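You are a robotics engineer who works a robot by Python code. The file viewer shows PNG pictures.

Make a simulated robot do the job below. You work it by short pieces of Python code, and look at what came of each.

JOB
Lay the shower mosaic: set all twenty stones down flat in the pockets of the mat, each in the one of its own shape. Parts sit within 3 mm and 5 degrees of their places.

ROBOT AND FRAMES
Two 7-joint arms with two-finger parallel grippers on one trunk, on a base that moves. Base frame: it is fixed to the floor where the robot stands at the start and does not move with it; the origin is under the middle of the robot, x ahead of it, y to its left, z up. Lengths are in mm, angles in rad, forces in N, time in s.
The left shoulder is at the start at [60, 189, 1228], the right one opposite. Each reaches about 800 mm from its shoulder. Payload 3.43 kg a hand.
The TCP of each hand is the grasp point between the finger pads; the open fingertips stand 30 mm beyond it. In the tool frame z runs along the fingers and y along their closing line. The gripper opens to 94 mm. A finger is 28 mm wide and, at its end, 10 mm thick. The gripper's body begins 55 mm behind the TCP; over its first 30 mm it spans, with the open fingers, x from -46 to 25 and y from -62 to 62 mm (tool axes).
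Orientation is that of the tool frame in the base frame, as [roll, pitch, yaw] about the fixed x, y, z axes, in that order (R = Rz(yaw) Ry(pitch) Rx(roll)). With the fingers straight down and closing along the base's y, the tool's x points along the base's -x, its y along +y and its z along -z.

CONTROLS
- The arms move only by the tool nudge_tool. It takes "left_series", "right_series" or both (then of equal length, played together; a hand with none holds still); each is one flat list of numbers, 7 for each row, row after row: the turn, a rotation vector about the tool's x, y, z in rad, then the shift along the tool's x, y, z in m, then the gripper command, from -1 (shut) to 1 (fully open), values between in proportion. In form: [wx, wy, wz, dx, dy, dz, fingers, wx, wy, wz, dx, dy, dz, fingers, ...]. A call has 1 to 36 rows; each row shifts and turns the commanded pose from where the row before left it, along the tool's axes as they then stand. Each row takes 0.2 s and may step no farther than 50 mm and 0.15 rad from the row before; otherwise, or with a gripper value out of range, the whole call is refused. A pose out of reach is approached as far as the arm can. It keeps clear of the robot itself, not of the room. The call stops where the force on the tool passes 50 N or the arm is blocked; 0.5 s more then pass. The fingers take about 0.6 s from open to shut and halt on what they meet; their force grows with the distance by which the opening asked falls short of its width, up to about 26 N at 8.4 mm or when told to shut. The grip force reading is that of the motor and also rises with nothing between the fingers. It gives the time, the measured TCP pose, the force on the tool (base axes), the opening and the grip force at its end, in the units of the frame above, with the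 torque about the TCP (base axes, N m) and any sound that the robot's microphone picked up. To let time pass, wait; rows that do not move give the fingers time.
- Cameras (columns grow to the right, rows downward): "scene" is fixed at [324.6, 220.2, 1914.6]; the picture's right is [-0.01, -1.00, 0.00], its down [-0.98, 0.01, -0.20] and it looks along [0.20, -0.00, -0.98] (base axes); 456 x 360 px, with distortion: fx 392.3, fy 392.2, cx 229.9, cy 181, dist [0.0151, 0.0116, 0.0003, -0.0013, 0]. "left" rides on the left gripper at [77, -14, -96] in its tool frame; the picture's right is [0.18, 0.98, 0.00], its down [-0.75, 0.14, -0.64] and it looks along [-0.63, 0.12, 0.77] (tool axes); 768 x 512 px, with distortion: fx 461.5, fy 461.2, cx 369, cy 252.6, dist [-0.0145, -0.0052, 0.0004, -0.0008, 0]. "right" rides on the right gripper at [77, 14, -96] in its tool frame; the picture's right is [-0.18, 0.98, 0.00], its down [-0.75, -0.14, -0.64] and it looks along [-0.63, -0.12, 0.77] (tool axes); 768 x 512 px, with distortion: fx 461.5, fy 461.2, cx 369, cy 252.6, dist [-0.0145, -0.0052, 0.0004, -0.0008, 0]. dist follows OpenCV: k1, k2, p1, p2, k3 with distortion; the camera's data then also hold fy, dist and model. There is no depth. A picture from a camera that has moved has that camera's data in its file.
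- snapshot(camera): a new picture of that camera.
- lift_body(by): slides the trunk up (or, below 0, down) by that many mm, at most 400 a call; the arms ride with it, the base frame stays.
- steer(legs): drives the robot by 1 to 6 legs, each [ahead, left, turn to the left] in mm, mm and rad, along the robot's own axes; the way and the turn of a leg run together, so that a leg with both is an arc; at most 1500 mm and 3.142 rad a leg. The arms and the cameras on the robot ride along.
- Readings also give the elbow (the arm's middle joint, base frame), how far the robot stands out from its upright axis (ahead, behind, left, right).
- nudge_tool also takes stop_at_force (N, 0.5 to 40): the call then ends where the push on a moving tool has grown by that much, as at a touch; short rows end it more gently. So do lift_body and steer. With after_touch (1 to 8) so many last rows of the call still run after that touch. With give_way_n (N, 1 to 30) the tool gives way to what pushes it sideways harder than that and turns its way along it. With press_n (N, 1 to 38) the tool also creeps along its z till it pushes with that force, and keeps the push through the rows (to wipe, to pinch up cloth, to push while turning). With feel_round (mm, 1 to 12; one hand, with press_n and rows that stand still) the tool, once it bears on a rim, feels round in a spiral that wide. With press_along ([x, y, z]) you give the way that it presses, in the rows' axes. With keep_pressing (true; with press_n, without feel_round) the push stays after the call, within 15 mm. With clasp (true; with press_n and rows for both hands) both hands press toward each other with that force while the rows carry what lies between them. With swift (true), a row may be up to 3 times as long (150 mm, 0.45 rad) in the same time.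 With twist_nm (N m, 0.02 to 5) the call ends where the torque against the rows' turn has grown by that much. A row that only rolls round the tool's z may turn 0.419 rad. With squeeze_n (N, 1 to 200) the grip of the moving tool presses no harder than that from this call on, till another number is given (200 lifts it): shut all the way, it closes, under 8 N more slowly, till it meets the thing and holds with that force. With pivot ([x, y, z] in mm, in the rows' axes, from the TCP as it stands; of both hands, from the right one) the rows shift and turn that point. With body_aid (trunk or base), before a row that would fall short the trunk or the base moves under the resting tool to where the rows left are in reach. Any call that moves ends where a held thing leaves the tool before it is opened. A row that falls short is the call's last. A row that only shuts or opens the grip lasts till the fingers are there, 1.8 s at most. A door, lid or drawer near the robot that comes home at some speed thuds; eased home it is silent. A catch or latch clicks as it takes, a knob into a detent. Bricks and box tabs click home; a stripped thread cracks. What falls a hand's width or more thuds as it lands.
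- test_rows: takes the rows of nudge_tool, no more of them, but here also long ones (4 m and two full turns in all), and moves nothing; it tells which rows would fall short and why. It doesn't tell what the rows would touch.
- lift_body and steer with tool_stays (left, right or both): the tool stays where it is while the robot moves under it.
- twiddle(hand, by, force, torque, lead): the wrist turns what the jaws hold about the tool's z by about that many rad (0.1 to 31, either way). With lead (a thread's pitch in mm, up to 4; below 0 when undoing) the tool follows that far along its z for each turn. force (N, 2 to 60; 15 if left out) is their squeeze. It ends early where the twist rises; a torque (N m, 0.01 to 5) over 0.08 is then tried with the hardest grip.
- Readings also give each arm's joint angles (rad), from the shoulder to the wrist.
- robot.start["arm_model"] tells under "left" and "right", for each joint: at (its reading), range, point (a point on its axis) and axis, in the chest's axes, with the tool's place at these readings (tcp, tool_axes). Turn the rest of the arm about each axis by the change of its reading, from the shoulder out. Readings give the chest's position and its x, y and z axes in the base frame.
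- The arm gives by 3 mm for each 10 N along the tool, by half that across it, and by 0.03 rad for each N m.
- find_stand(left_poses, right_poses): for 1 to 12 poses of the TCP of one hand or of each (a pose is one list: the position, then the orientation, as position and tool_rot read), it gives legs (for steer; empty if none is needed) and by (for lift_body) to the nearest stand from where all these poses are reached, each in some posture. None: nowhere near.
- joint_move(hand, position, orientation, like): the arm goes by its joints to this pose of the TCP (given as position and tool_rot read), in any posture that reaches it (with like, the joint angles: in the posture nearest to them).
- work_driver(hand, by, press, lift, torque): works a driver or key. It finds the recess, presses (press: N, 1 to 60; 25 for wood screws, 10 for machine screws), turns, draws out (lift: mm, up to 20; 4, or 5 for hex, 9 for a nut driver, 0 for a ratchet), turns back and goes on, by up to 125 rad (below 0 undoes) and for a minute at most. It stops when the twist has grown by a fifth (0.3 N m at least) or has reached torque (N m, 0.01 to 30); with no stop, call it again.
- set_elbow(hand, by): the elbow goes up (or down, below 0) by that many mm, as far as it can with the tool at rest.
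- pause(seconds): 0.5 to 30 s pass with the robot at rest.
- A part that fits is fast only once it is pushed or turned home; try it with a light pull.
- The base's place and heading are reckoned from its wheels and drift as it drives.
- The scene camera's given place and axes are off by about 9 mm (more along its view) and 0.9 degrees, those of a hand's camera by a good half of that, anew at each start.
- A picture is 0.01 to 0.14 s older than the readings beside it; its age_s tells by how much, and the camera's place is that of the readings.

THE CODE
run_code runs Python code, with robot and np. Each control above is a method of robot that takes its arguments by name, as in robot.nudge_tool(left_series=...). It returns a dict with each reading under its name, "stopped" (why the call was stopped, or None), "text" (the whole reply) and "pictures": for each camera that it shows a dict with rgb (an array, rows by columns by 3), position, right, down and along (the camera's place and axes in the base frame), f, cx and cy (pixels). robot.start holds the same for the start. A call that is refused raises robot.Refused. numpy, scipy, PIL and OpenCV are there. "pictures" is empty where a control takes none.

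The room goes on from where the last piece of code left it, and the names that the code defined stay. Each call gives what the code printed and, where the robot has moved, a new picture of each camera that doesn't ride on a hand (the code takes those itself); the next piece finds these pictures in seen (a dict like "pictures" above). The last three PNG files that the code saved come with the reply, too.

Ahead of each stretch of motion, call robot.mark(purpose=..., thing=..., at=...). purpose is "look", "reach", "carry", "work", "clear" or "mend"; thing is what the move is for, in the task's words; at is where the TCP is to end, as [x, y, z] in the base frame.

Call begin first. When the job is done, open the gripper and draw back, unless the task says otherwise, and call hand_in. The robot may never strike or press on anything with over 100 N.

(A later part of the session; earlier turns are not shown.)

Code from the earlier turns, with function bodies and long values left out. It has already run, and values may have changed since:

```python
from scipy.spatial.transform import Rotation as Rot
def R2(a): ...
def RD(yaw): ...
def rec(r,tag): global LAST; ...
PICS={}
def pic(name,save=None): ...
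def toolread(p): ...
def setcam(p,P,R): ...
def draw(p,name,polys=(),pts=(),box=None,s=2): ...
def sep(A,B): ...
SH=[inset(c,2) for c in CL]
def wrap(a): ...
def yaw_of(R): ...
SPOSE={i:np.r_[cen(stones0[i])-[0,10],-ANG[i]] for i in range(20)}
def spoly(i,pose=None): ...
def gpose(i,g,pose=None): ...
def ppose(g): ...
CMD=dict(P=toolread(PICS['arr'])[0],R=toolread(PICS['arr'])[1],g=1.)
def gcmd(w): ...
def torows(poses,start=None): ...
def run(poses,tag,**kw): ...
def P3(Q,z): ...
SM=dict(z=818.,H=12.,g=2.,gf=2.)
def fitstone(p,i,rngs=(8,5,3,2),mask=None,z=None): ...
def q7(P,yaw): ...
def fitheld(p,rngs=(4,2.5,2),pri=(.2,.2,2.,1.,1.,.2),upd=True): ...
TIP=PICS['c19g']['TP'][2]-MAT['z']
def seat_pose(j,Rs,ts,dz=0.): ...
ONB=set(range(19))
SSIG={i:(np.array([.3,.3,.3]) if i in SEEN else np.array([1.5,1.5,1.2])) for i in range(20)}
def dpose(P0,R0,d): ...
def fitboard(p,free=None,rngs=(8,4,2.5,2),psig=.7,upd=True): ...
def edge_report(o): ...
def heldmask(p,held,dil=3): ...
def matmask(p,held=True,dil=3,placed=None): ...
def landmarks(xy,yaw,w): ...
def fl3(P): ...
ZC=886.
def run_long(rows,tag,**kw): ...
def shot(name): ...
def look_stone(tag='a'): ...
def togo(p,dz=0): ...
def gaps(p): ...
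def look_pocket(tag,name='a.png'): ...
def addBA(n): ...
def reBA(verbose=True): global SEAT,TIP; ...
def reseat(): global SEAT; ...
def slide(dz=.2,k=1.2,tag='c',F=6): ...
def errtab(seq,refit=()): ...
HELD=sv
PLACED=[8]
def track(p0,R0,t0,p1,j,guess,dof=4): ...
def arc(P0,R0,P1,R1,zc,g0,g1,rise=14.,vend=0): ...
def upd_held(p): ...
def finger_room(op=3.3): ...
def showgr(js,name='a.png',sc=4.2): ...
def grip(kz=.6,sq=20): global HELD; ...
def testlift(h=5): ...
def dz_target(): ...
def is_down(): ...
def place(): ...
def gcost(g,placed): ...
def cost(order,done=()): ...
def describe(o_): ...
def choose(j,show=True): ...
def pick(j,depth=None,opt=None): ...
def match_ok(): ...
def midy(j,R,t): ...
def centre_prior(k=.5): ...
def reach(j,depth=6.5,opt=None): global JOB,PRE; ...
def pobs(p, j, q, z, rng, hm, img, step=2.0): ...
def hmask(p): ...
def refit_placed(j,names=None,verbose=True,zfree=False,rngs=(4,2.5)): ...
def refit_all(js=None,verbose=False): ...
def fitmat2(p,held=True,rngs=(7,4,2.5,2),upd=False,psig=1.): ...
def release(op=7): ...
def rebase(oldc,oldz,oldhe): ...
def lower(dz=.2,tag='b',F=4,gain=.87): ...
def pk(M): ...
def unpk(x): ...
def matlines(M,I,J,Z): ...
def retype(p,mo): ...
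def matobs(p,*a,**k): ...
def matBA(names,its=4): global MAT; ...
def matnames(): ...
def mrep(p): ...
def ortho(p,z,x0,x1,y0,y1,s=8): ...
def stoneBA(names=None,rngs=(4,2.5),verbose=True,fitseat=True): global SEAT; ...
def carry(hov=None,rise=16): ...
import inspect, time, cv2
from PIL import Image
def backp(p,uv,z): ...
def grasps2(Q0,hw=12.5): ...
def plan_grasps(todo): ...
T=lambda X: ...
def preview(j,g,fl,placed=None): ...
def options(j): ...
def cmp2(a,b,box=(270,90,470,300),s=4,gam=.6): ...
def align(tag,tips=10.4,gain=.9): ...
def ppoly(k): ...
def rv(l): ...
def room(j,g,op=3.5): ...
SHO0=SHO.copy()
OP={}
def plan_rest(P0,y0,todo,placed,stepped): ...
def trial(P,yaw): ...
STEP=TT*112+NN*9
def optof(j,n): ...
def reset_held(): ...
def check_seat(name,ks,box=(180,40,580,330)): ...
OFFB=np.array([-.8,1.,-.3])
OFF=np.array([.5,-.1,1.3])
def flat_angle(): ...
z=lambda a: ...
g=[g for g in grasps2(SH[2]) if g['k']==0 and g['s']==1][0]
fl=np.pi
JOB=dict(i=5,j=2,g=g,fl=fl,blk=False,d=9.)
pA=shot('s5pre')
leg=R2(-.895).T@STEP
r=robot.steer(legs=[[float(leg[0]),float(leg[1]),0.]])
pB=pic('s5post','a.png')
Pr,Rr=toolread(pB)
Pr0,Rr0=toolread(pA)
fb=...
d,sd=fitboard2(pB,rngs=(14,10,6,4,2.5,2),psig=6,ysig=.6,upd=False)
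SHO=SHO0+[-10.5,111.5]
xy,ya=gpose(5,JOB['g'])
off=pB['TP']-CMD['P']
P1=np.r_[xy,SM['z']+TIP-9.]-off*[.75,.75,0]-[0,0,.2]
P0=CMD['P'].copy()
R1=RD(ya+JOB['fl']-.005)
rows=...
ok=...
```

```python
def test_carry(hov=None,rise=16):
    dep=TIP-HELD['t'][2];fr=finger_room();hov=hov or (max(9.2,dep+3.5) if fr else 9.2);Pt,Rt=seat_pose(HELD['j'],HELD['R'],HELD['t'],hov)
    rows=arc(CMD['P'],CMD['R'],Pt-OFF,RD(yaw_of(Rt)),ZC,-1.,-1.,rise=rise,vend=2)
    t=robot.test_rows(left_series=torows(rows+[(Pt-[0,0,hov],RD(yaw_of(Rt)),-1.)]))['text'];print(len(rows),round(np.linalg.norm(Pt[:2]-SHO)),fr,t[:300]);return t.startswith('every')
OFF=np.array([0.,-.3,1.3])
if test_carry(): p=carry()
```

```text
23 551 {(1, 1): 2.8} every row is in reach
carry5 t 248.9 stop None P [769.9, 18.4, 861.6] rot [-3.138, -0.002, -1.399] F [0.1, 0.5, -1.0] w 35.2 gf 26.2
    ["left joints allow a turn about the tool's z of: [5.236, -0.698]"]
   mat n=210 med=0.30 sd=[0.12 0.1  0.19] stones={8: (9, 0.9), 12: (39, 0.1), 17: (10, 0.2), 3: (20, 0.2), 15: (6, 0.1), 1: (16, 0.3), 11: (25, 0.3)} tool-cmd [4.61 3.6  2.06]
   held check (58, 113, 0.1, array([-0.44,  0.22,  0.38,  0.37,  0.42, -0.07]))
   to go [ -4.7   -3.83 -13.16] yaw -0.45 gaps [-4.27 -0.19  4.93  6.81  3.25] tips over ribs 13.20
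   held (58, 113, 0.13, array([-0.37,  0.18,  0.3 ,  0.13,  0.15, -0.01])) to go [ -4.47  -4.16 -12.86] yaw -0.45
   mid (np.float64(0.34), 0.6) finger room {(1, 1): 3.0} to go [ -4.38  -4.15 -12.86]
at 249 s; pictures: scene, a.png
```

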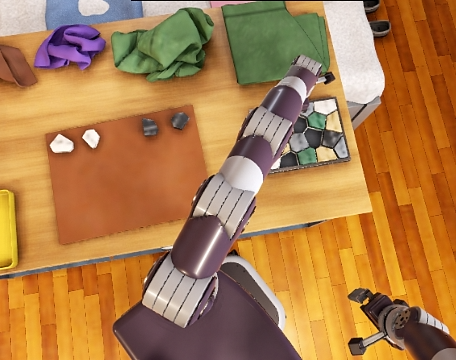

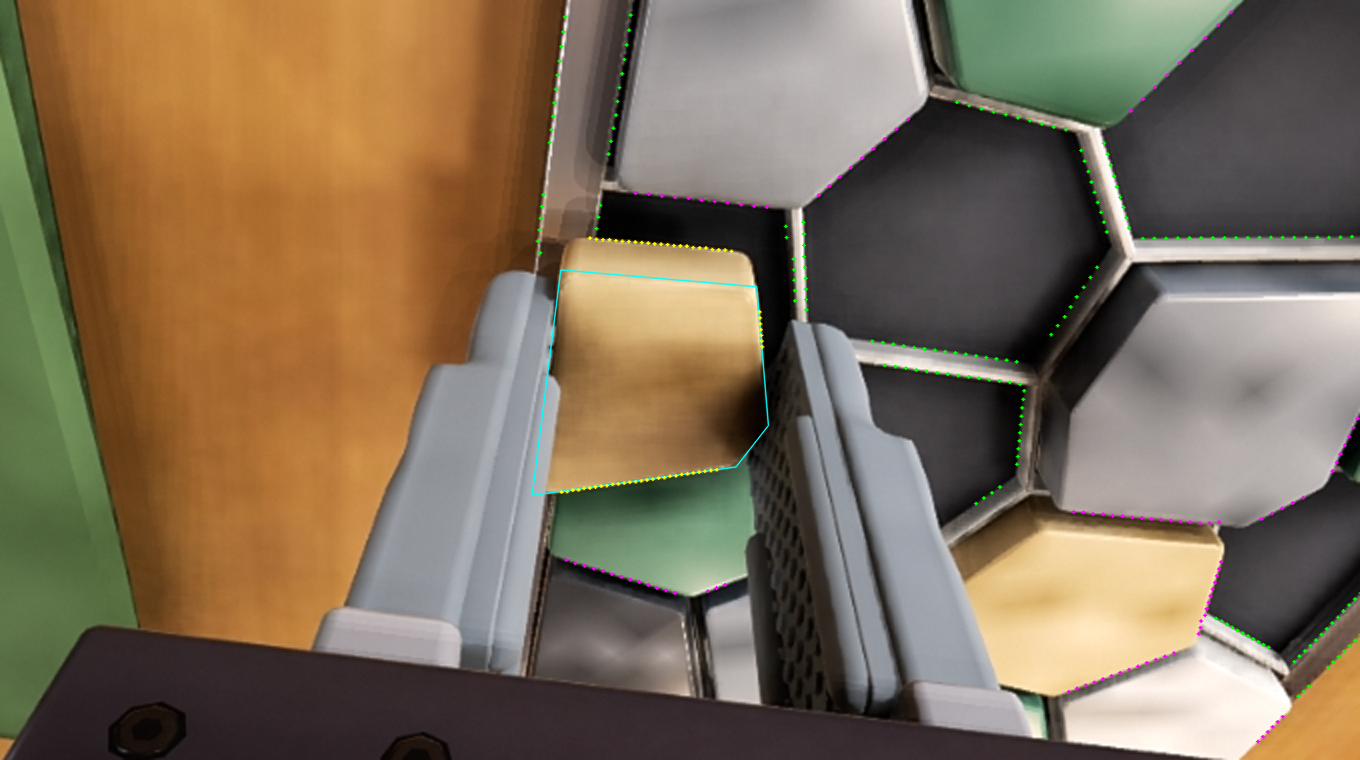

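```python
CMD['R']=Rot.from_euler('z',.0105).as_matrix()@CMD['R'];CMD['P']=CMD['P']+[4.1,3.7,.8]
print('yaw vision-cmd',np.degrees(wrap(yaw_of(p['TR'])-yaw_of(CMD['R']))))
r=lower(dz=dz_target(),gain=.97);print(is_down())
```

```text
yaw vision-cmd -0.15518604738261935
set5 t 250.2 stop None P [765.2, 14.7, 849.5] rot [-3.14, -0.001, -1.399] F [-0.7, -1.4, 0.7] w 35.2 gf 26.0
    ["left joints allow a turn about the tool's z of: [5.236, -0.698]"]
   mat n=169 med=0.34 sd=[0.13 0.12 0.19] stones={8: (12, 0.9), 12: (39, 0.1), 17: (9, 0.1), 3: (9, 0.1), 1: (18, 0.3), 11: (20, 0.4)} tool-cmd [ 0.09 -0.45  1.88]
   held check (59, 113, 0.29, array([-1.34,  0.26,  1.24,  0.89,  1.66,  1.17]))
   to go [ 0.32  0.22 -0.42] yaw -0.47 gaps [1.37 0.78 0.61 0.45 0.6 ] tips over ribs 0.76
True
at 250 s; pictures: scene, b.png
```

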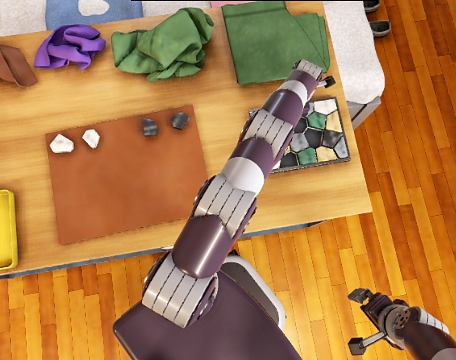

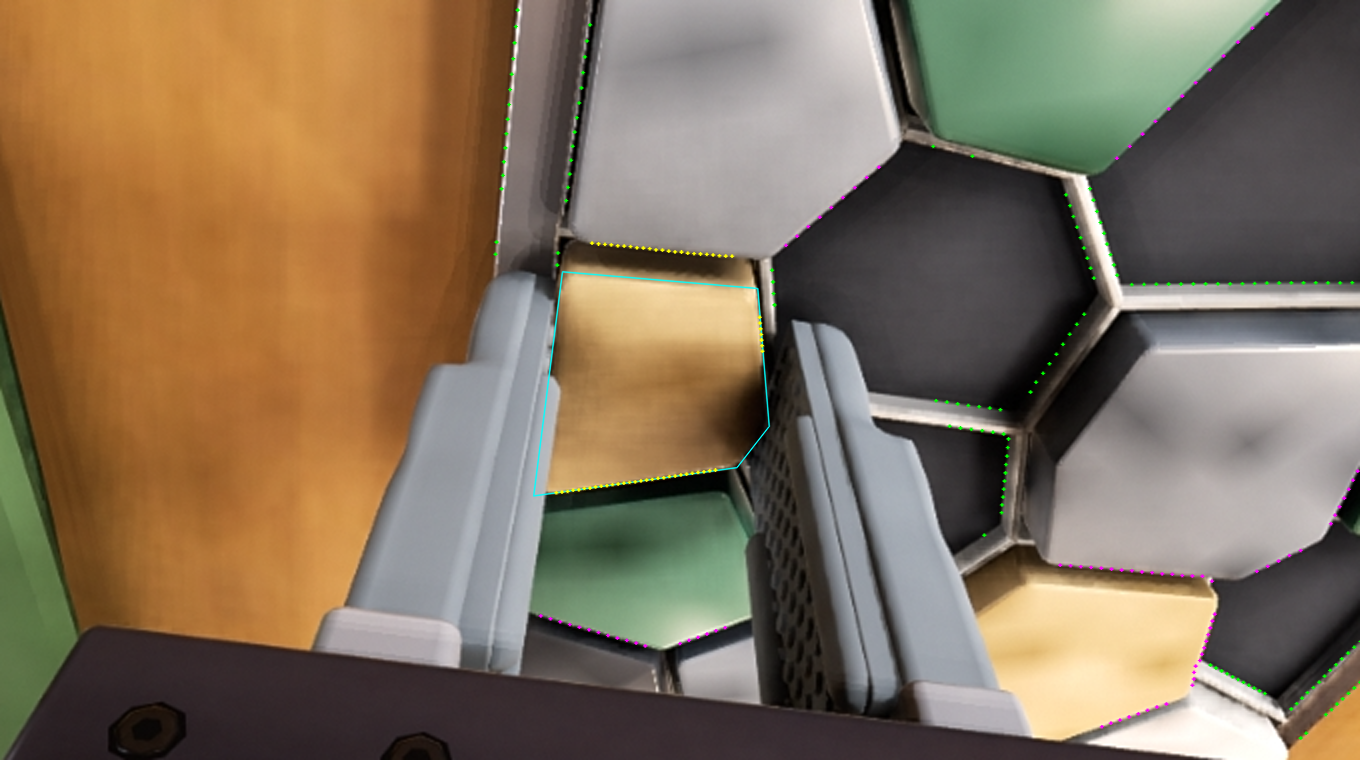

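```python
ok=release();print(ok);check_seat('r5',[2,1,3,12])
TODO=[j for j in range(20) if j not in PLACED]
SHO1=SHO.copy()
c,seq=plan_rest(CMD['P'],yaw_of(CMD['R']),TODO,PLACED,True);print(c)
for j,n,s2,blk,c in seq:
    g,fl,a,ya,b,yb,lm=OP[j][n];s=SHO;print('P',j,'opt',n,'k',g['k'],'s',g['s'],'xc %.0f'%g['xc'],'fl %.0f'%fl,'blk',blk,'lm',lm,c,round(np.linalg.norm(a-s)),round(np.linalg.norm(b-s)),'q7 %.2f %.2f'%(q7(a,ya),q7(b,yb)))
for j in TODO:
    print('P',j)
    for n,(g,fl,a,ya,b,yb,lm) in enumerate(OP[j]): print('  ',n,'k',g['k'],'s',g['s'],'xc %.0f sb %.1f'%(g['xc'],g['sb']),'fl %.0f'%fl,'lm',landmarks(b,yb,g['w']),round(np.linalg.norm(a-SHO)),round(np.linalg.norm(b-SHO)),'q7 %.2f %.2f'%(q7(a,ya),q7(b,yb)))
```

```text
rel5 t 250.8 stop None P [765.0, 15.1, 849.1] rot [-3.14, -0.001, -1.399] F [-1.6, -0.1, 1.0] w 42.4 gf 0.0
    ["left joints allow a turn about the tool's z of: [5.236, -0.698]"]
   mat n=170 med=0.34 sd=[0.12 0.1  0.19] stones={8: (11, 1.0), 12: (39, 0.1), 17: (9, 0.1), 3: (20, 0.2), 1: (22, 0.4), 11: (20, 0.3), 2: (17, 0.1)} tool-cmd [-0.22  0.    1.57]
   stone moved [-0.16 -0.08 -0.21  0.32] corr {1: 1.0, 4: 1.0} top over seat 0.21 off centre [-0.49 -0.29] turn 1.1
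True
42.89353951271163
P 6 opt 0 k 1 s -5.0 xc -5 fl 0 blk True lm 62 12.4 504 505 q7 2.19 -0.29
P 16 opt 2 k 4 s 5.0 xc 7 fl 0 blk True lm 39 10.0 456 422 q7 -2.14 0.49
P 7 opt 4 k 0 s 3.0 xc 1 fl 0 blk True lm 87 8.8 455 530 q7 0.25 -1.42
P 13 opt 5 k 2 s -6.0 xc -6 fl 3 blk True lm 58 11.6 553 533 q7 -2.34 -2.07
P 6
   0 k 1 s -5.0 xc -5 sb 9.3 fl 0 lm 31 504 505 q7 2.19 -0.29
   1 k 1 s -5.0 xc -5 sb 9.3 fl 3 lm 48 504 505 q7 -0.95 2.85
   2 k 3 s -2.0 xc 1 sb 8.1 fl 0 lm 38 501 504 q7 -2.03 1.75
   3 k 3 s -2.0 xc 1 sb 8.1 fl 3 lm 39 501 504 q7 1.12 -1.39
   4 k 3 s 0.0 xc 1 sb 8.2 fl 0 lm 42 502 504 q7 -2.03 1.75
   5 k 3 s 0.0 xc 1 sb 8.2 fl 3 lm 36 502 504 q7 1.11 -1.39
   6 k 3 s 1.0 xc 1 sb 8.1 fl 0 lm 42 502 504 q7 -2.03 1.76
   7 k 3 s 1.0 xc 1 sb 8.1 fl 3 lm 38 502 504 q7 1.11 -1.39
   8 k 3 s 4.0 xc 1 sb 8.1 fl 0 lm 48 504 505 q7 -2.04 1.76
   9 k 3 s 4.0 xc 1 sb 8.1 fl 3 lm 41 504 505 q7 1.10 -1.38
P 7
   0 k 0 s 0.0 xc 1 sb 10.0 fl 0 lm 39 458 531 q7 0.25 -1.42
   1 k 0 s 0.0 xc 1 sb 10.0 fl 3 lm 44 458 531 q7 -2.89 1.73
   2 k 0 s 1.0 xc 1 sb 10.0 fl 0 lm 41 457 531 q7 0.25 -1.42
   3 k 0 s 1.0 xc 1 sb 10.0 fl 3 lm 50 457 531 q7 -2.89 1.72
   4 k 0 s 3.0 xc 1 sb 10.0 fl 0 lm 41 455 530 q7 0.25 -1.42
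   5 k 0 s 3.0 xc 1 sb 10.0 fl 3 lm 48 455 530 q7 -2.89 1.72
   6 k 1 s 0.0 xc 3 sb 8.7 fl 0 lm 33 458 533 q7 1.18 -0.48
   7 k 1 s 0.0 xc 3 sb 8.7 fl 3 lm 31 458 533 q7 -1.96 2.66
   8 k 1 s 1.0 xc 3 sb 8.6 fl 0 lm 27 458 532 q7 1.18 -0.48
   9 k 1 s 1.0 xc 3 sb 8.6 fl 3 lm 30 458 532 q7 -1.96 2.66
   10 k 1 s 3.0 xc 3 sb 8.6 fl 0 lm 28 457 530 q7 1.19 -0.48
   11 k 1 s 3.0 xc 3 sb 8.6 fl 3 lm 32 457 530 q7 -1.95 2.66
   12 k 3 s 0.0 xc -1 sb 7.8 fl 0 lm 46 457 534 q7 -2.43 2.19
   13 k 3 s 0.0 xc -1 sb 7.8 fl 3 lm 34 457 534 q7 0.72 -0.95
   14 k 4 s -4.0 xc -1 sb 8.9 fl 0 lm 44 455 530 q7 -1.54 3.07
   15 k 4 s -4.0 xc -1 sb 8.9 fl 3 lm 33 455 530 q7 1.61 -0.07
   16 k 4 s -3.0 xc -1 sb 8.9 fl 0 lm 49 455 531 q7 -1.54 3.07
   17 k 4 s -3.0 xc -1 sb 8.9 fl 3 lm 33 455 531 q7 1.60 -0.07
   18 k 4 s 0.0 xc -1 sb 9.0 fl 0 lm 45 455 534 q7 -1.54 3.07
   19 k 4 s 0.0 xc -1 sb 9.0 fl 3 lm 34 455 534 q7 1.60 -0.07
P 13
   0 k 0 s -11.0 xc -9 sb 7.9 fl 0 lm 41 544 528 q7 -1.38 -1.11
   1 k 0 s -11.0 xc -9 sb 7.9 fl 3 lm 14 544 528 q7 1.76 2.03
   2 k 0 s -7.0 xc -9 sb 8.0 fl 0 lm 47 544 526 q7 -1.39 -1.11
   3 k 0 s -7.0 xc -9 sb 8.0 fl 3 lm 16 544 526 q7 1.75 2.03
   4 k 2 s -6.0 xc -6 sb 9.0 fl 0 lm 32 553 533 q7 0.80 1.08
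   5 k 2 s -6.0 xc -6 sb 9.0 fl 3 lm 49 553 533 q7 -2.34 -2.07
   6 k 5 s 7.0 xc 7 sb 8.7 fl 0 lm 45 552 531 q7 -2.93 -2.66
   7 k 5 s 7.0 xc 7 sb 8.7 fl 3 lm 24 552 531 q7 0.21 0.49
P 16
   0 k 0 s 10.0 xc 10 sb 7.9 fl 0 lm 37 445 434 q7 -0.20 2.42
   1 k 0 s 10.0 xc 10 sb 7.9 fl 3 lm 40 445 434 q7 2.94 -0.72
   2 k 4 s 5.0 xc 7 sb 8.7 fl 0 lm 12 456 422 q7 -2.14 0.49
   3 k 4 s 5.0 xc 7 sb 8.7 fl 3 lm 25 456 422 q7 1.00 -2.65
   4 k 4 s 7.0 xc 7 sb 8.7 fl 0 lm 13 457 420 q7 -2.14 0.49
   5 k 4 s 7.0 xc 7 sb 8.7 fl 3 lm 25 457 420 q7 1.00 -2.65
at 251 s; pictures: scene, c.png, a.png
```

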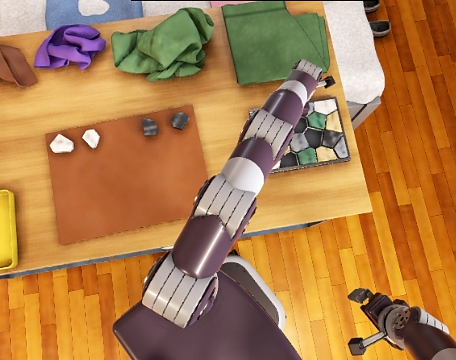

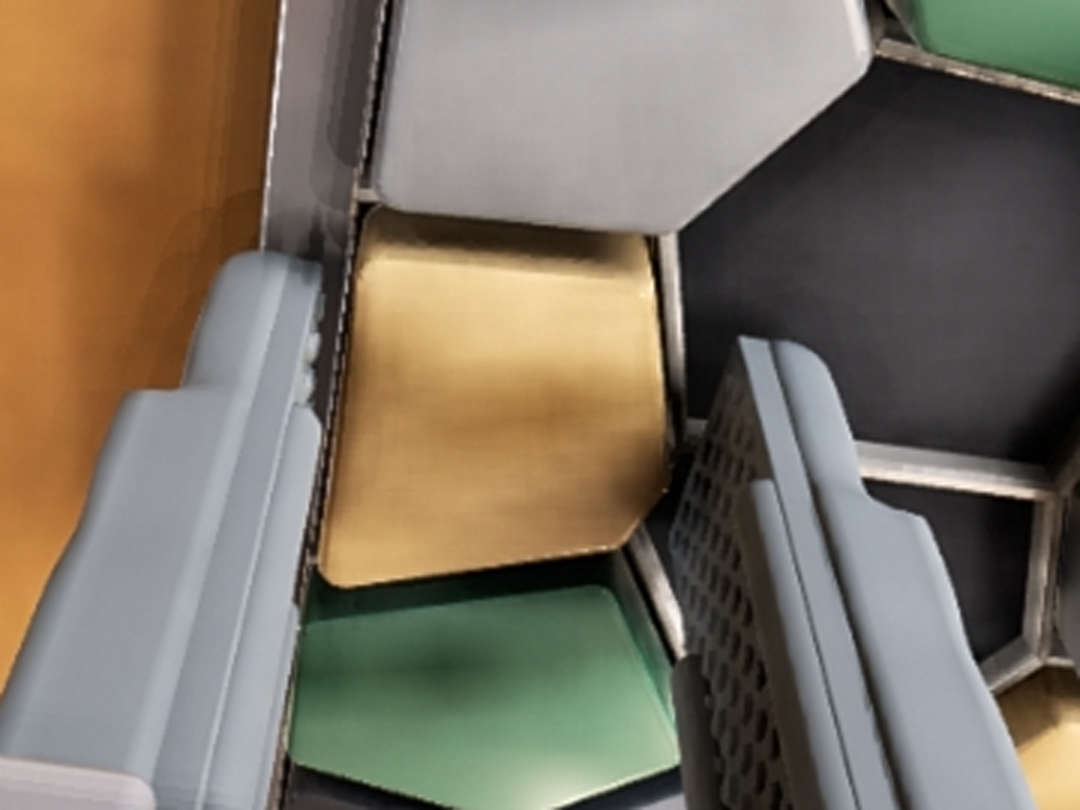

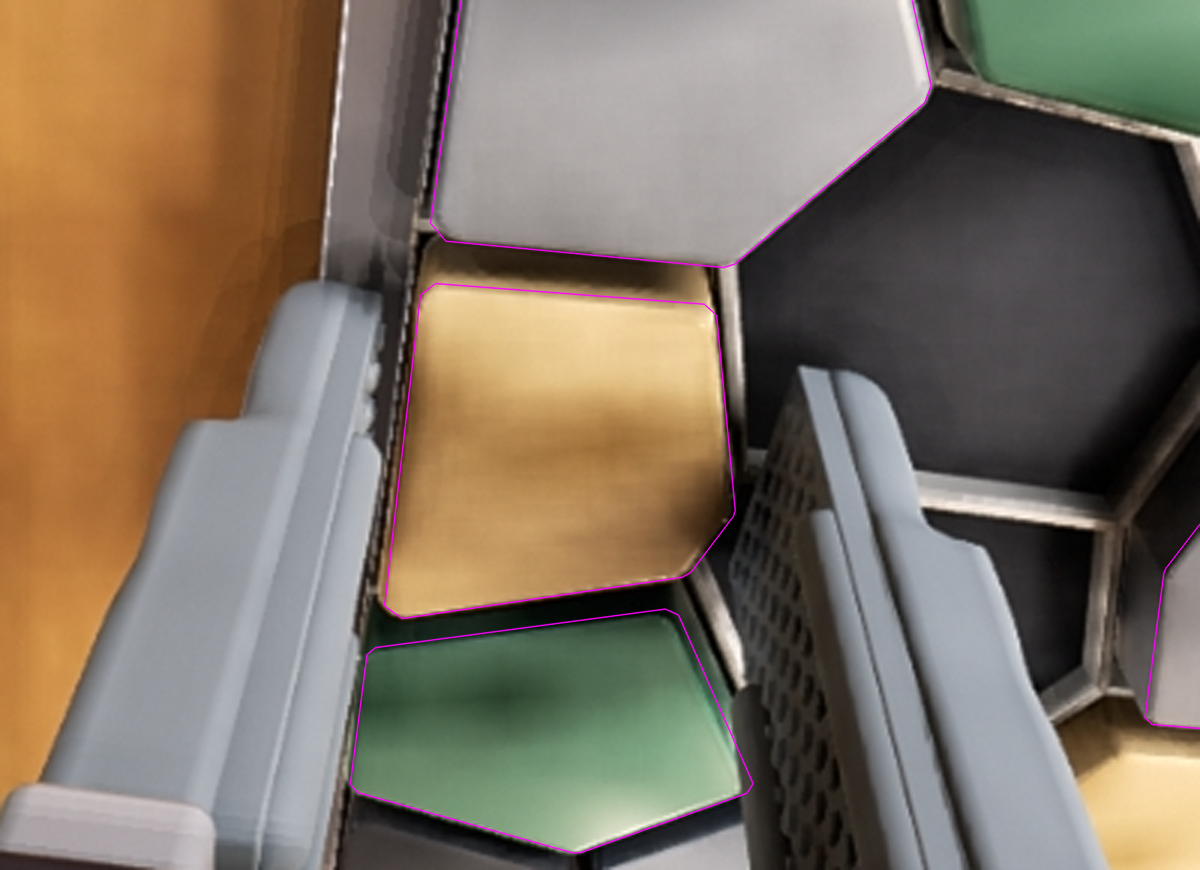

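```python
V=[(6,0,PLACED),(13,4,PLACED+[6]),(13,5,PLACED+[6,7]),(7,2,PLACED+[6,13]),(16,4,PLACED+[6,7,13]),(16,0,PLACED+[6,7,13])]
ims=[preview(j,OP[j][n][0],OP[j][n][1],pl) for j,n,pl in V]
Image.fromarray(np.vstack([np.hstack(ims[a:a+2]) for a in (0,2,4)])).save('a.png')
```

```text
at 251 s; pictures: a.png
```

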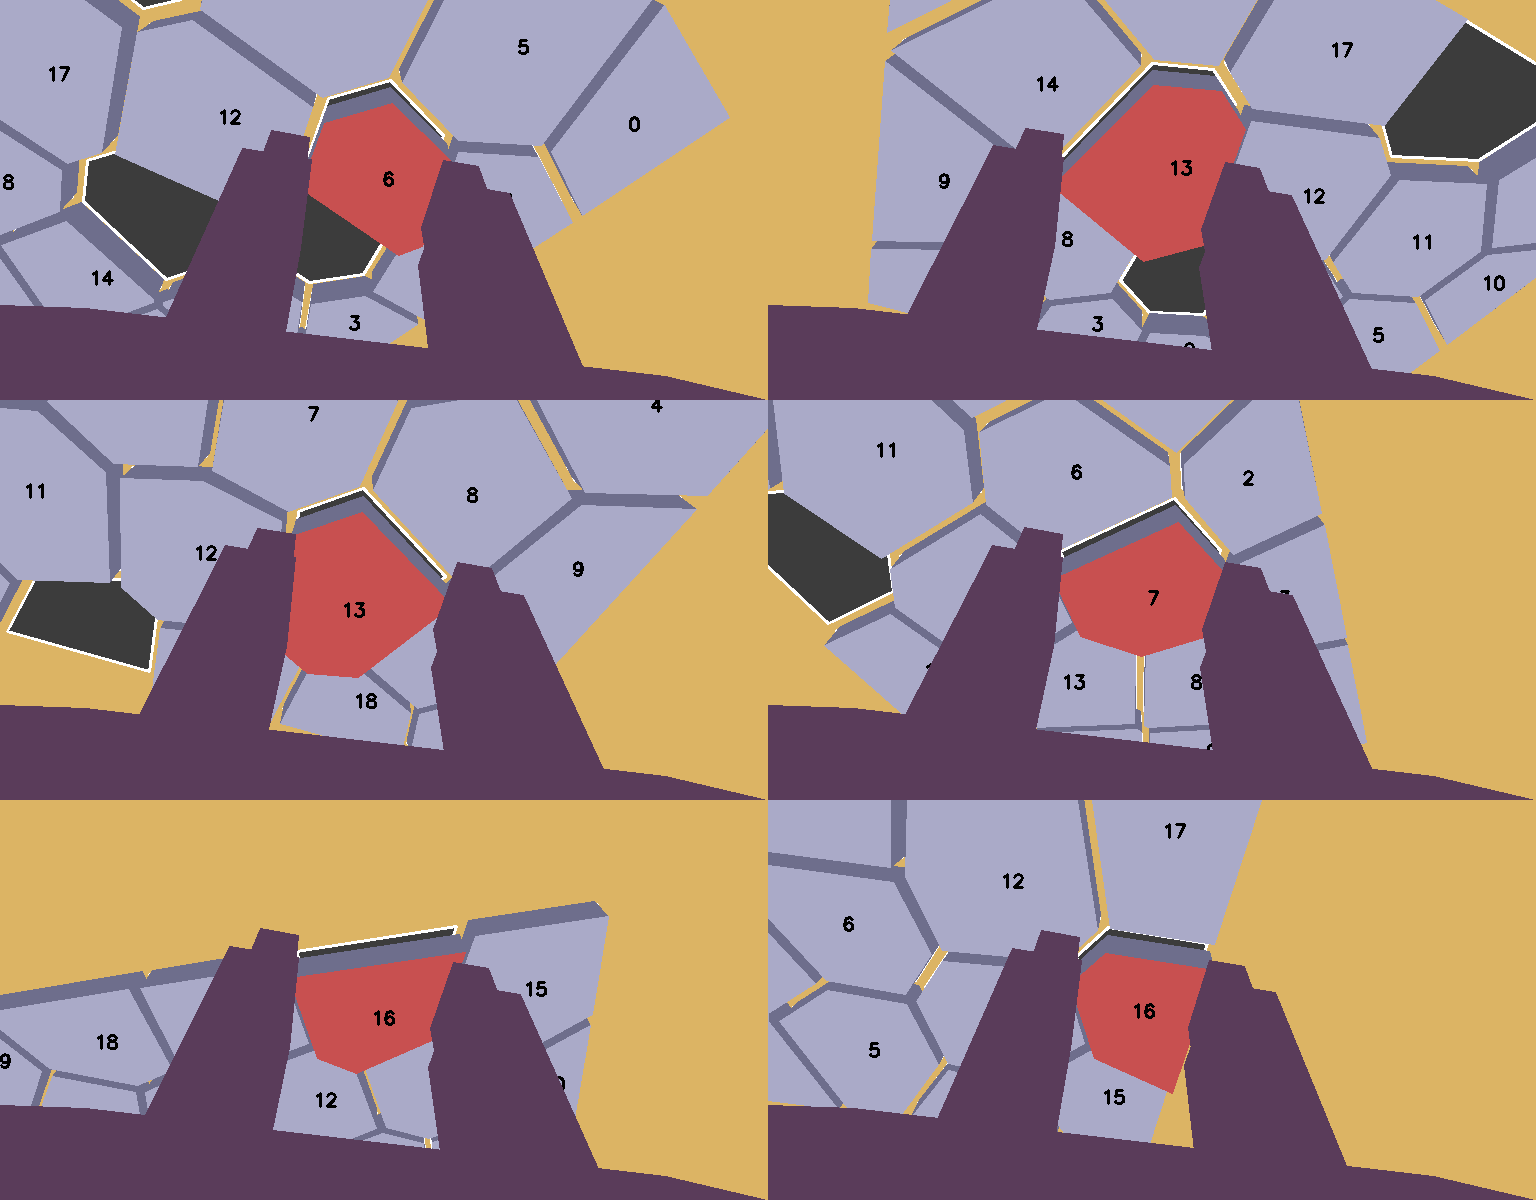

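```python
OFFB=np.array([-1.,.8,.2])
ok=pick(6,depth=7.7,opt=optof(6,0));print(ok)
```

```text
clearance on board 9.5
reach1 t 256.2 stop None P [680.8, 597.5, 843.2] rot [3.141, -0.006, -0.28] F [0.1, 0.5, 0.1] w 57.2 gf 0.2
    ["left joints allow a turn about the tool's z of: [5.061, -0.698]"]
  tool-cmd [0.92 0.01 0.21] sd [0.23 0.19 0.26] stone moved [-0.06  0.07 -0.03] edges {'0': (0.4, 3), '1': (-0.2, 19), '2f': (0.3, 14), '3f': (-0.4, 10), '5': (0.0, 25)}
  grasp err (tool) [-2.14 -0.28 -0.  ] yaw 0.1 {0: (53, 0.1), 1: (71, 0.2)}
grip1 t 257.4 stop None P [679.8, 599.3, 843.0] rot [-3.142, -0.002, -0.272] F [-0.3, 0.2, 0.5] w 42.8 gf 25.7
    ["left joints allow a turn about the tool's z of: [5.061, -0.698]"]
  tool-cmd [ 1.1   0.75 -0.31] sd [0.33 0.36 0.36] stone moved [-1.15  0.79 -0.03] edges {'0': (-0.2, 3), '3f': (-0.1, 10)}
  depth 8.20 w expected 43.6 in hand [ 3.63  2.74 24.06] free fit (74, 104, 0.03, array([-0.22, -0.2 ,  0.11,  0.3 ,  0.06, -0.22]))
True
at 257 s; pictures: scene, a.png, b.png
```

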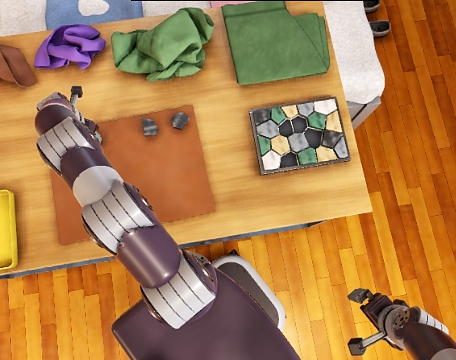

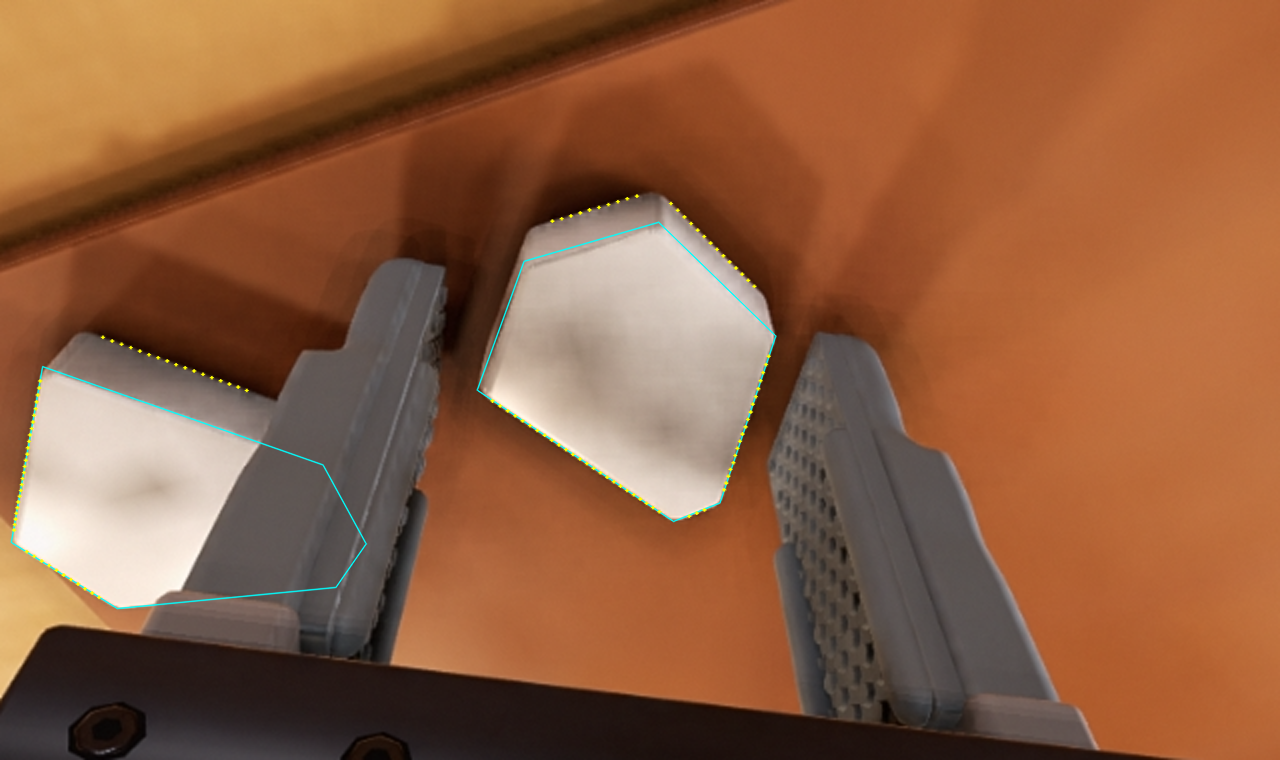

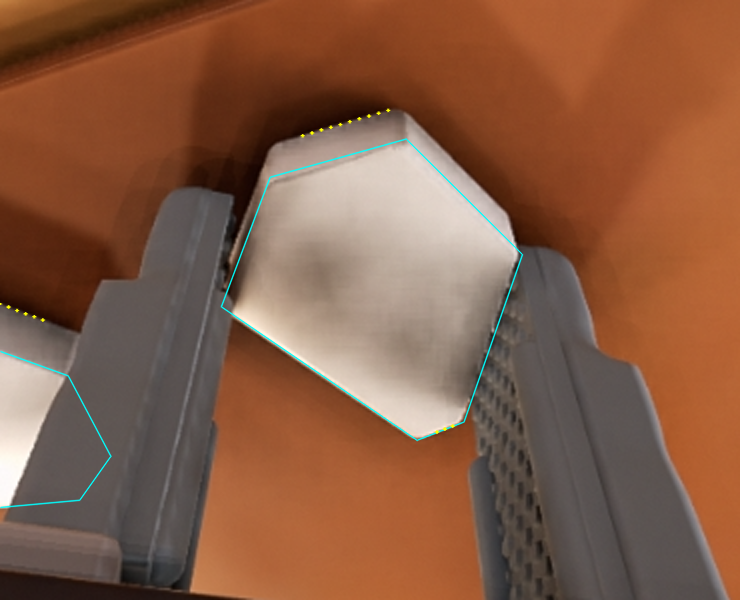

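```python
print(fitheld(HELD['p'],rngs=(4,3,2),pri=(.5,.5,1.2,1.,1.,.3),upd=True),flat_angle(),midy(6,HELD['R'],HELD['t']))
HELD0=(HELD['R'].copy(),HELD['t'].copy())
OFF=np.array([.8,0,1.2])
if test_carry(): p=carry();print(flat_angle())
```

```text
(74, 104, 0.04, array([-0.2 , -0.22,  0.09,  0.05,  0.05, -0.32])) -0.13871058517642673 (np.float64(0.1286814597205943), np.float64(43.643951891395034))
33 504 {(-1, 12): -11.5, (1, 1): -8.5} every row is in reach
carry1 t 259.8 stop stopped in row 10 (left hand): the held thing left the tool; the commanded pose is now the measured one P [685.7, 492.3, 885.6] rot [-3.14, -0.001, -0.956] F [-0.1, -0.3, -0.1] w 0.0 gf 20.6
    ["left joints allow a turn about the tool's z of: [4.712, -1.222]", 'stopped in row 10 (left hand): the held thing left the tool; the commanded pose is now the measured one']
Traceback (most recent call last):
  File "code137", line 4, in <module>
    if test_carry(): p=carry();print(flat_angle())
                       ~~~~~^^
  File "code81", line 10, in carry
    assert not r['stopped']
           ^^^^^^^^^^^^^^^^
AssertionError
at 260 s; pictures: scene
```

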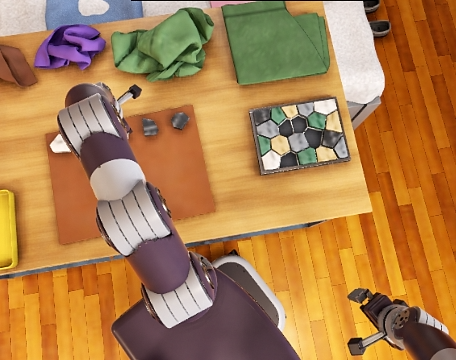

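```python
print(LAST['text'])
pD=pic('drop1','a.png')
r=robot.snapshot(camera='scene');im=r['pictures']['scene']['rgb']
Image.fromarray(cv2.resize(im[70:230,20:240],None,fx=5,fy=5,interpolation=cv2.INTER_CUBIC)).save('b.png')
```

```text
time_s: 259.8
left_position: [685.7, 492.3, 885.6]
left_tool_rot: [-3.14, -0.001, -0.956]
left_contact_force: [-0.1, -0.3, -0.1]
left_wrist_torque: [0.0, -0.03, -0.01]
left_gripper_width: 0.0
left_finger_force: 20.6
left_joint angles: [1.377, 0.906, 0.487, 1.25, -0.002, 0.494, 1.709]
left_elbow: [542.6, 419.3, 1310.8]
right_position: [219.1, -114.5, 1037.8]
right_tool_rot: [-3.141, -0.001, 2.243]
right_contact_force: [-0.5, 0.2, 0.8]
right_wrist_torque: [-0.01, 0.0, -0.04]
right_gripper_width: 94.1
right_finger_force: 0.0
right_joint angles: [-0.271, 0.375, 0.138, 2.323, 0.0, 0.305, 0.271]
right_elbow: [126.5, -46.4, 1490.1]
left joints allow a turn about the tool's z of: [4.712, -1.222]
trunk travel left (down, up): [-793.0, 197.0]
robot x, y, heading: [101.9, 213.9, -0.899]
stands out: [379.0, 264.0, 680.0, 267.0]
chest position: [104.1, 215.4, 1220.9]
chest axes: [[0.6227, -0.7825, 0.0], [0.7825, 0.6227, -0.0021], [0.0017, 0.0013, 1.0]]
stopped in row 10 (left hand): the held thing left the tool; the commanded pose is now the measured one
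at 260 s; pictures: a.png, b.png
```

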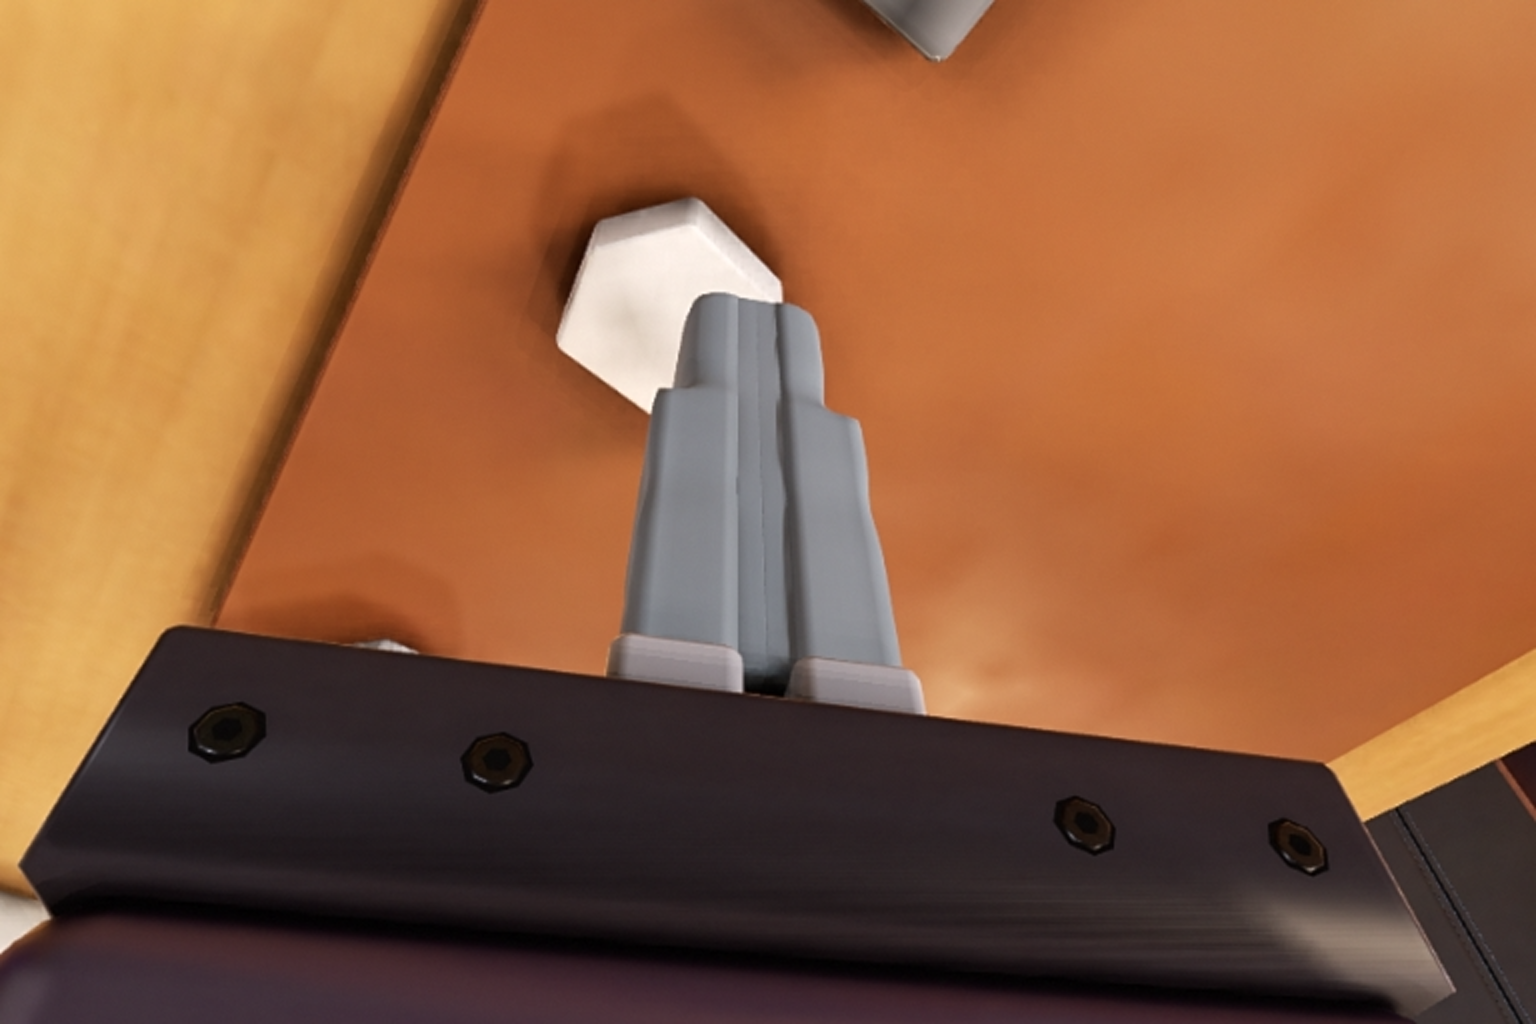

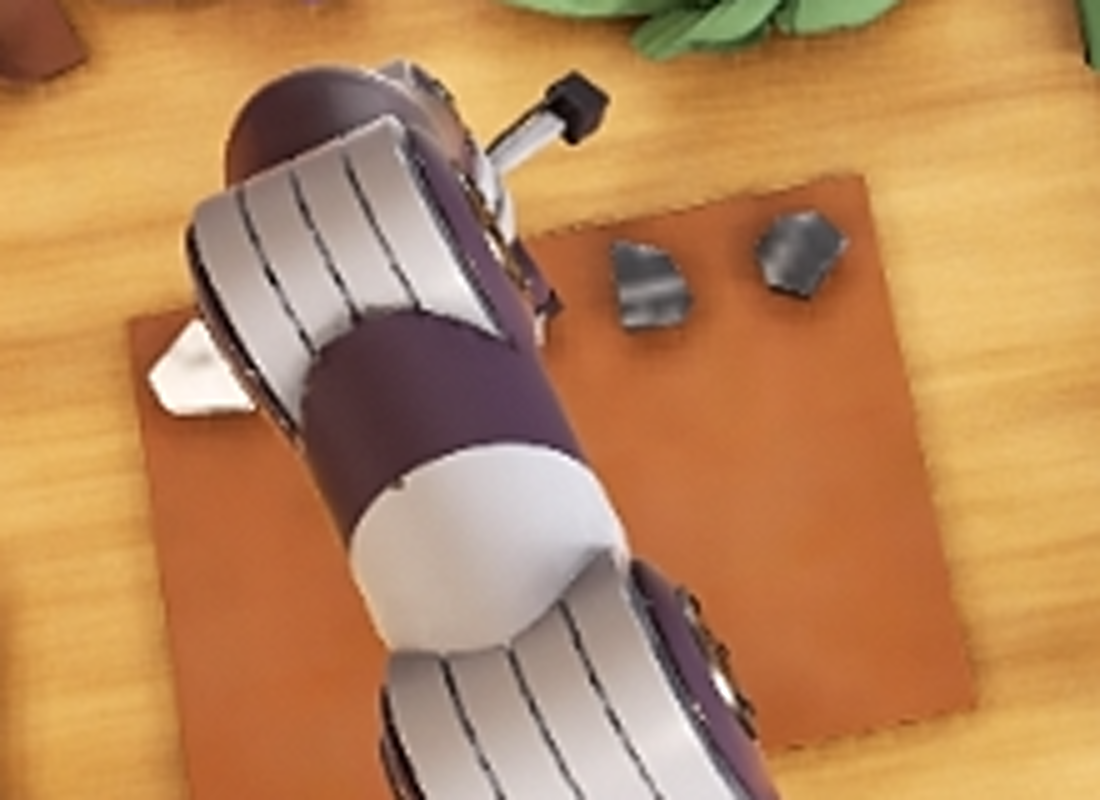

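```python
q=PICS['drop6'];Rr=Rot.from_euler('xyz',q['rot']).as_matrix();print('last time: reading-used',Rot.from_matrix(Rr@toolread(q)[1].T).as_rotvec()*1000,'vision-used',Rot.from_matrix(q['TR']@toolread(q)[1].T).as_rotvec()*1000)
Pr,Rr=toolread(pD);pD['prior']=(Pr+[.5,.5,-.3],Rr);setcam(pD,*pD['prior']);print(Pr,Rot.from_matrix(Rr).as_euler('xyz'))
Rw=pD['TR']@HELD['R'];th=np.arctan2(Rw[1,0],Rw[0,0])
c=backp(pD,[[336,165]],SM['z'])[0];print(c,th)
best=None
for dx in (-4,0,4):
  for dy in (-4,0,4):
    SPOSE[1]=np.r_[c[:2]+[dx,dy],th];qq,o,med=fitstone(pD,1,rngs=(12,8,5,3,2))
    print(dx,dy,qq,len(o['K']),round(float(med),2))
    if qq is not None and (best is None or (med+.1)/len(o['K'])<best[0]): best=((med+.1)/len(o['K']),qq,o)
SPOSE[1]=best[1];ONB.add(1);SSIG[1]=np.array([1.5,1.5,1.5])
d,sd=fitboard(pD,psig=1.,upd=False,free=1);print(d,sd,{k:(len(v['K']),round(float(np.median(np.abs(v['r']))),2),v['d']) for k,v in pD['bo'].items()})
SPOSE[1]=pD['bo'][1]['pose'];print(SPOSE[1],np.degrees(wrap(SPOSE[1][2]-th)),[(k,round(sep(spoly(1),spoly(k)),1)) for k in (0,3,4)])
draw(pD,'a.png',[(P3(spoly(k),SM['z']),(0,255,255)) for k in pD['bo']],[(v['uv'],(255,255,0)) for v in pD['bo'].values()],box=(240,0,520,260),s=4)
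for n in (0,1,3,5,7):
    g,fl=OP[6][n][:2];a,ya=gpose(1,g);b,yb=ppose(g);print(n,g['k'],g['s'],a,'q7 %.2f %.2f'%(q7(a,ya+fl),q7(b,yb+fl)));
    try: optof(6,n)
    except AssertionError: pass
```

```text
last time: reading-used [-0.16  0.67  0.12] vision-used [-0.13 -0.1   0.09]
[685.49 492.74 886.28] [-3.14 -0.   -0.96]
[686.49 511.78 819.54] -3.0948872136054715
-4 -4 [684.02 512.84  -3.13] 52 0.08
-4 0 [684.02 512.84  -3.13] 52 0.08
-4 4 [684.02 512.84  -3.13] 52 0.08
0 -4 [684.02 512.84  -3.13] 52 0.08
0 0 [684.02 512.84  -3.13] 52 0.08
0 4 [684.02 512.84  -3.13] 52 0.08
4 -4 [684.02 512.84  -3.13] 52 0.08
4 0 [684.02 512.84  -3.13] 52 0.08
4 4 [684.02 512.84  -3.13] 52 0.08
[-0.01  0.01 -0.23 -0.    0.    0.  ] [0.95 0.95 0.81] {1: (35, 0.1, array([ 0.05, -0.09, -0.05]))}
[684.07 512.75  -3.13] -1.938242049042679 [(0, np.float64(118.0)), (3, np.float64(46.2)), (4, np.float64(130.2))]
0 1 -5.0 [683.34 518.25] q7 1.62 -0.29
clearance on board 52.9
1 1 -5.0 [683.34 518.25] q7 -1.52 2.85
clearance on board 52.9
3 3 -2.0 [680.4  512.52] q7 0.54 -1.39
clearance on board 31.2
5 3 0.0 [681.39 514.27] q7 0.53 -1.39
clearance on board 32.8
7 3 1.0 [681.88 515.14] q7 0.53 -1.39
clearance on board 33.6
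at 260 s; pictures: a.png
```

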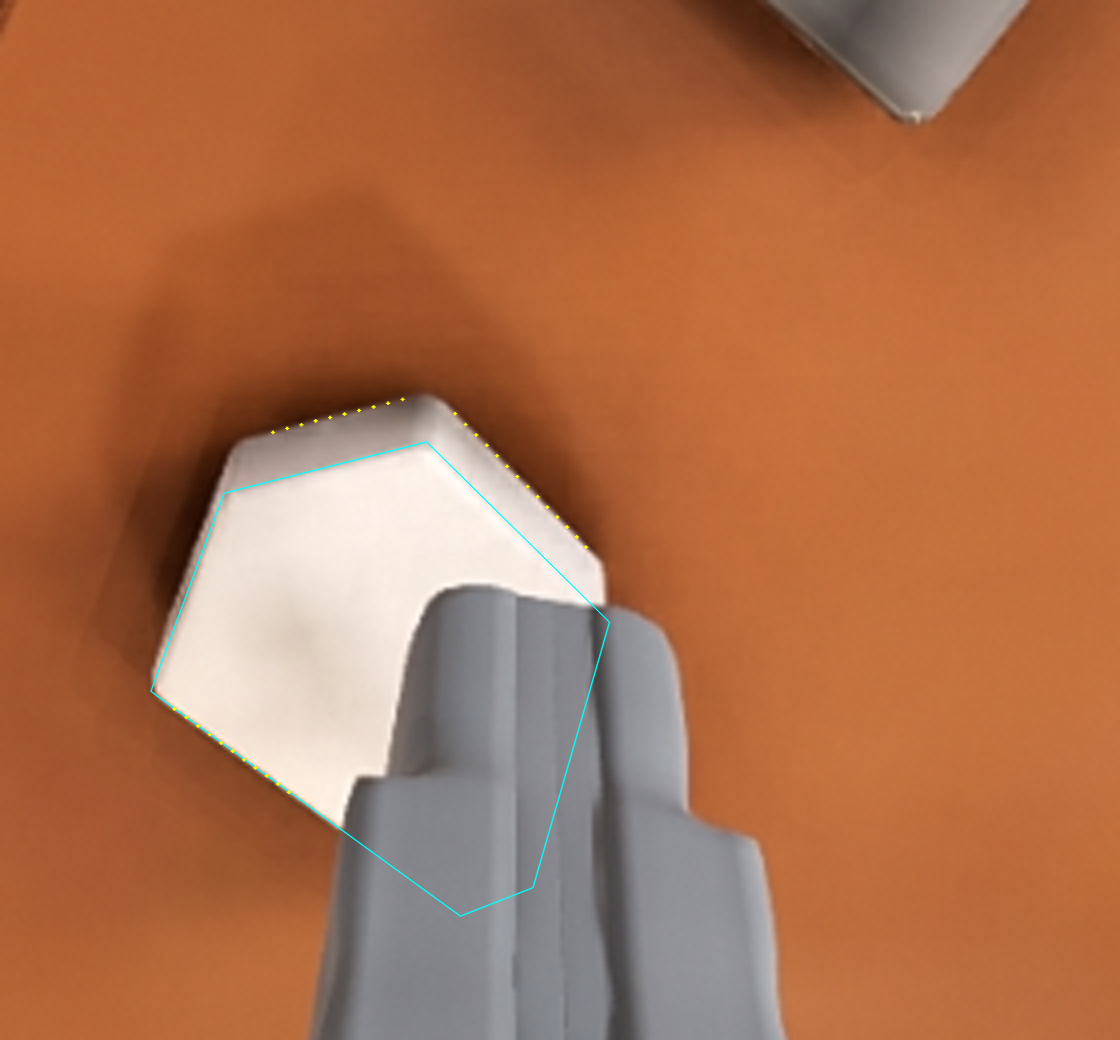

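```python
CMD.update(P=Pr+[0,0,-.3],R=Rr.copy(),g=-1.);SSIG[1]=np.array([1.2,1.2,1.2])
g,fl=OP[6][0][:2];JOB=dict(i=1,j=6,g=g,fl=fl,blk=True,d=9.3)
xy,ya=gpose(1,g);P1=np.r_[xy-[.5,.5],SM['z']+TIP-9.3];P0=CMD['P'].copy();y0=yaw_of(CMD['R']);dy=wrap(ya+fl-y0);go=gcmd(g['w']+14)
rows=[(np.r_[P0[:2]+(P1-P0)[:2]*a,P0[2]+(P1[2]-P0[2])*b],RD(y0+dy*a),go) for a,b in((.15,.01),(.5,.06),(.85,.2),(1,.45),(1,.75),(1,.94),(1,1))]
robot.mark(purpose='mend',thing='white stone that slipped onto the board',at=fl3(P1))
run(rows,'reach1');p=look_stone('c');ok=match_ok();print(ok)
if ok: ok=grip(sq=200);print(ok)
```

```text
reach1 t 261.4 stop None P [683.6, 516.8, 841.4] rot [3.139, 0.002, -0.987] F [0.2, -0.1, 0.0] w 57.1 gf 0.1
    ["left joints allow a turn about the tool's z of: [4.538, -1.396]"]
  tool-cmd [ 0.55  0.15 -0.2 ] sd [0.61 0.61 0.4 ] stone moved [-0.35 -0.39 -0.06] edges {'0': (0.1, 3), '1': (-0.1, 19), '2f': (0.5, 14), '3f': (-0.4, 10), '5': (-0.0, 25)}
  grasp err (tool) [-0.18  0.35 -0.2 ] yaw -0.4 {1: (71, 0.2)}
True
grip1 t 262.5 stop None P [683.4, 517.3, 841.4] rot [-3.141, 0.001, -0.994] F [-0.1, 0.0, 0.3] w 43.1 gf 26.4
    ["left joints allow a turn about the tool's z of: [4.538, -1.396]"]
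  tool-cmd [ 0.52  0.23 -0.32] sd [0.68 0.68 0.45] stone moved [0.15 0.25 0.01] edges {'0': (-0.5, 3), '2f': (0.3, 14), '3f': (-0.2, 10), '5': (0.1, 24)}
  depth 9.63 w expected 43.6 in hand [ 4.79  2.52 22.63] free fit (74, 104, 0.04, array([ 0.1 ,  0.08, -0.32,  1.07,  1.06,  0.64]))
True
at 263 s; pictures: scene, a.png, b.png
```

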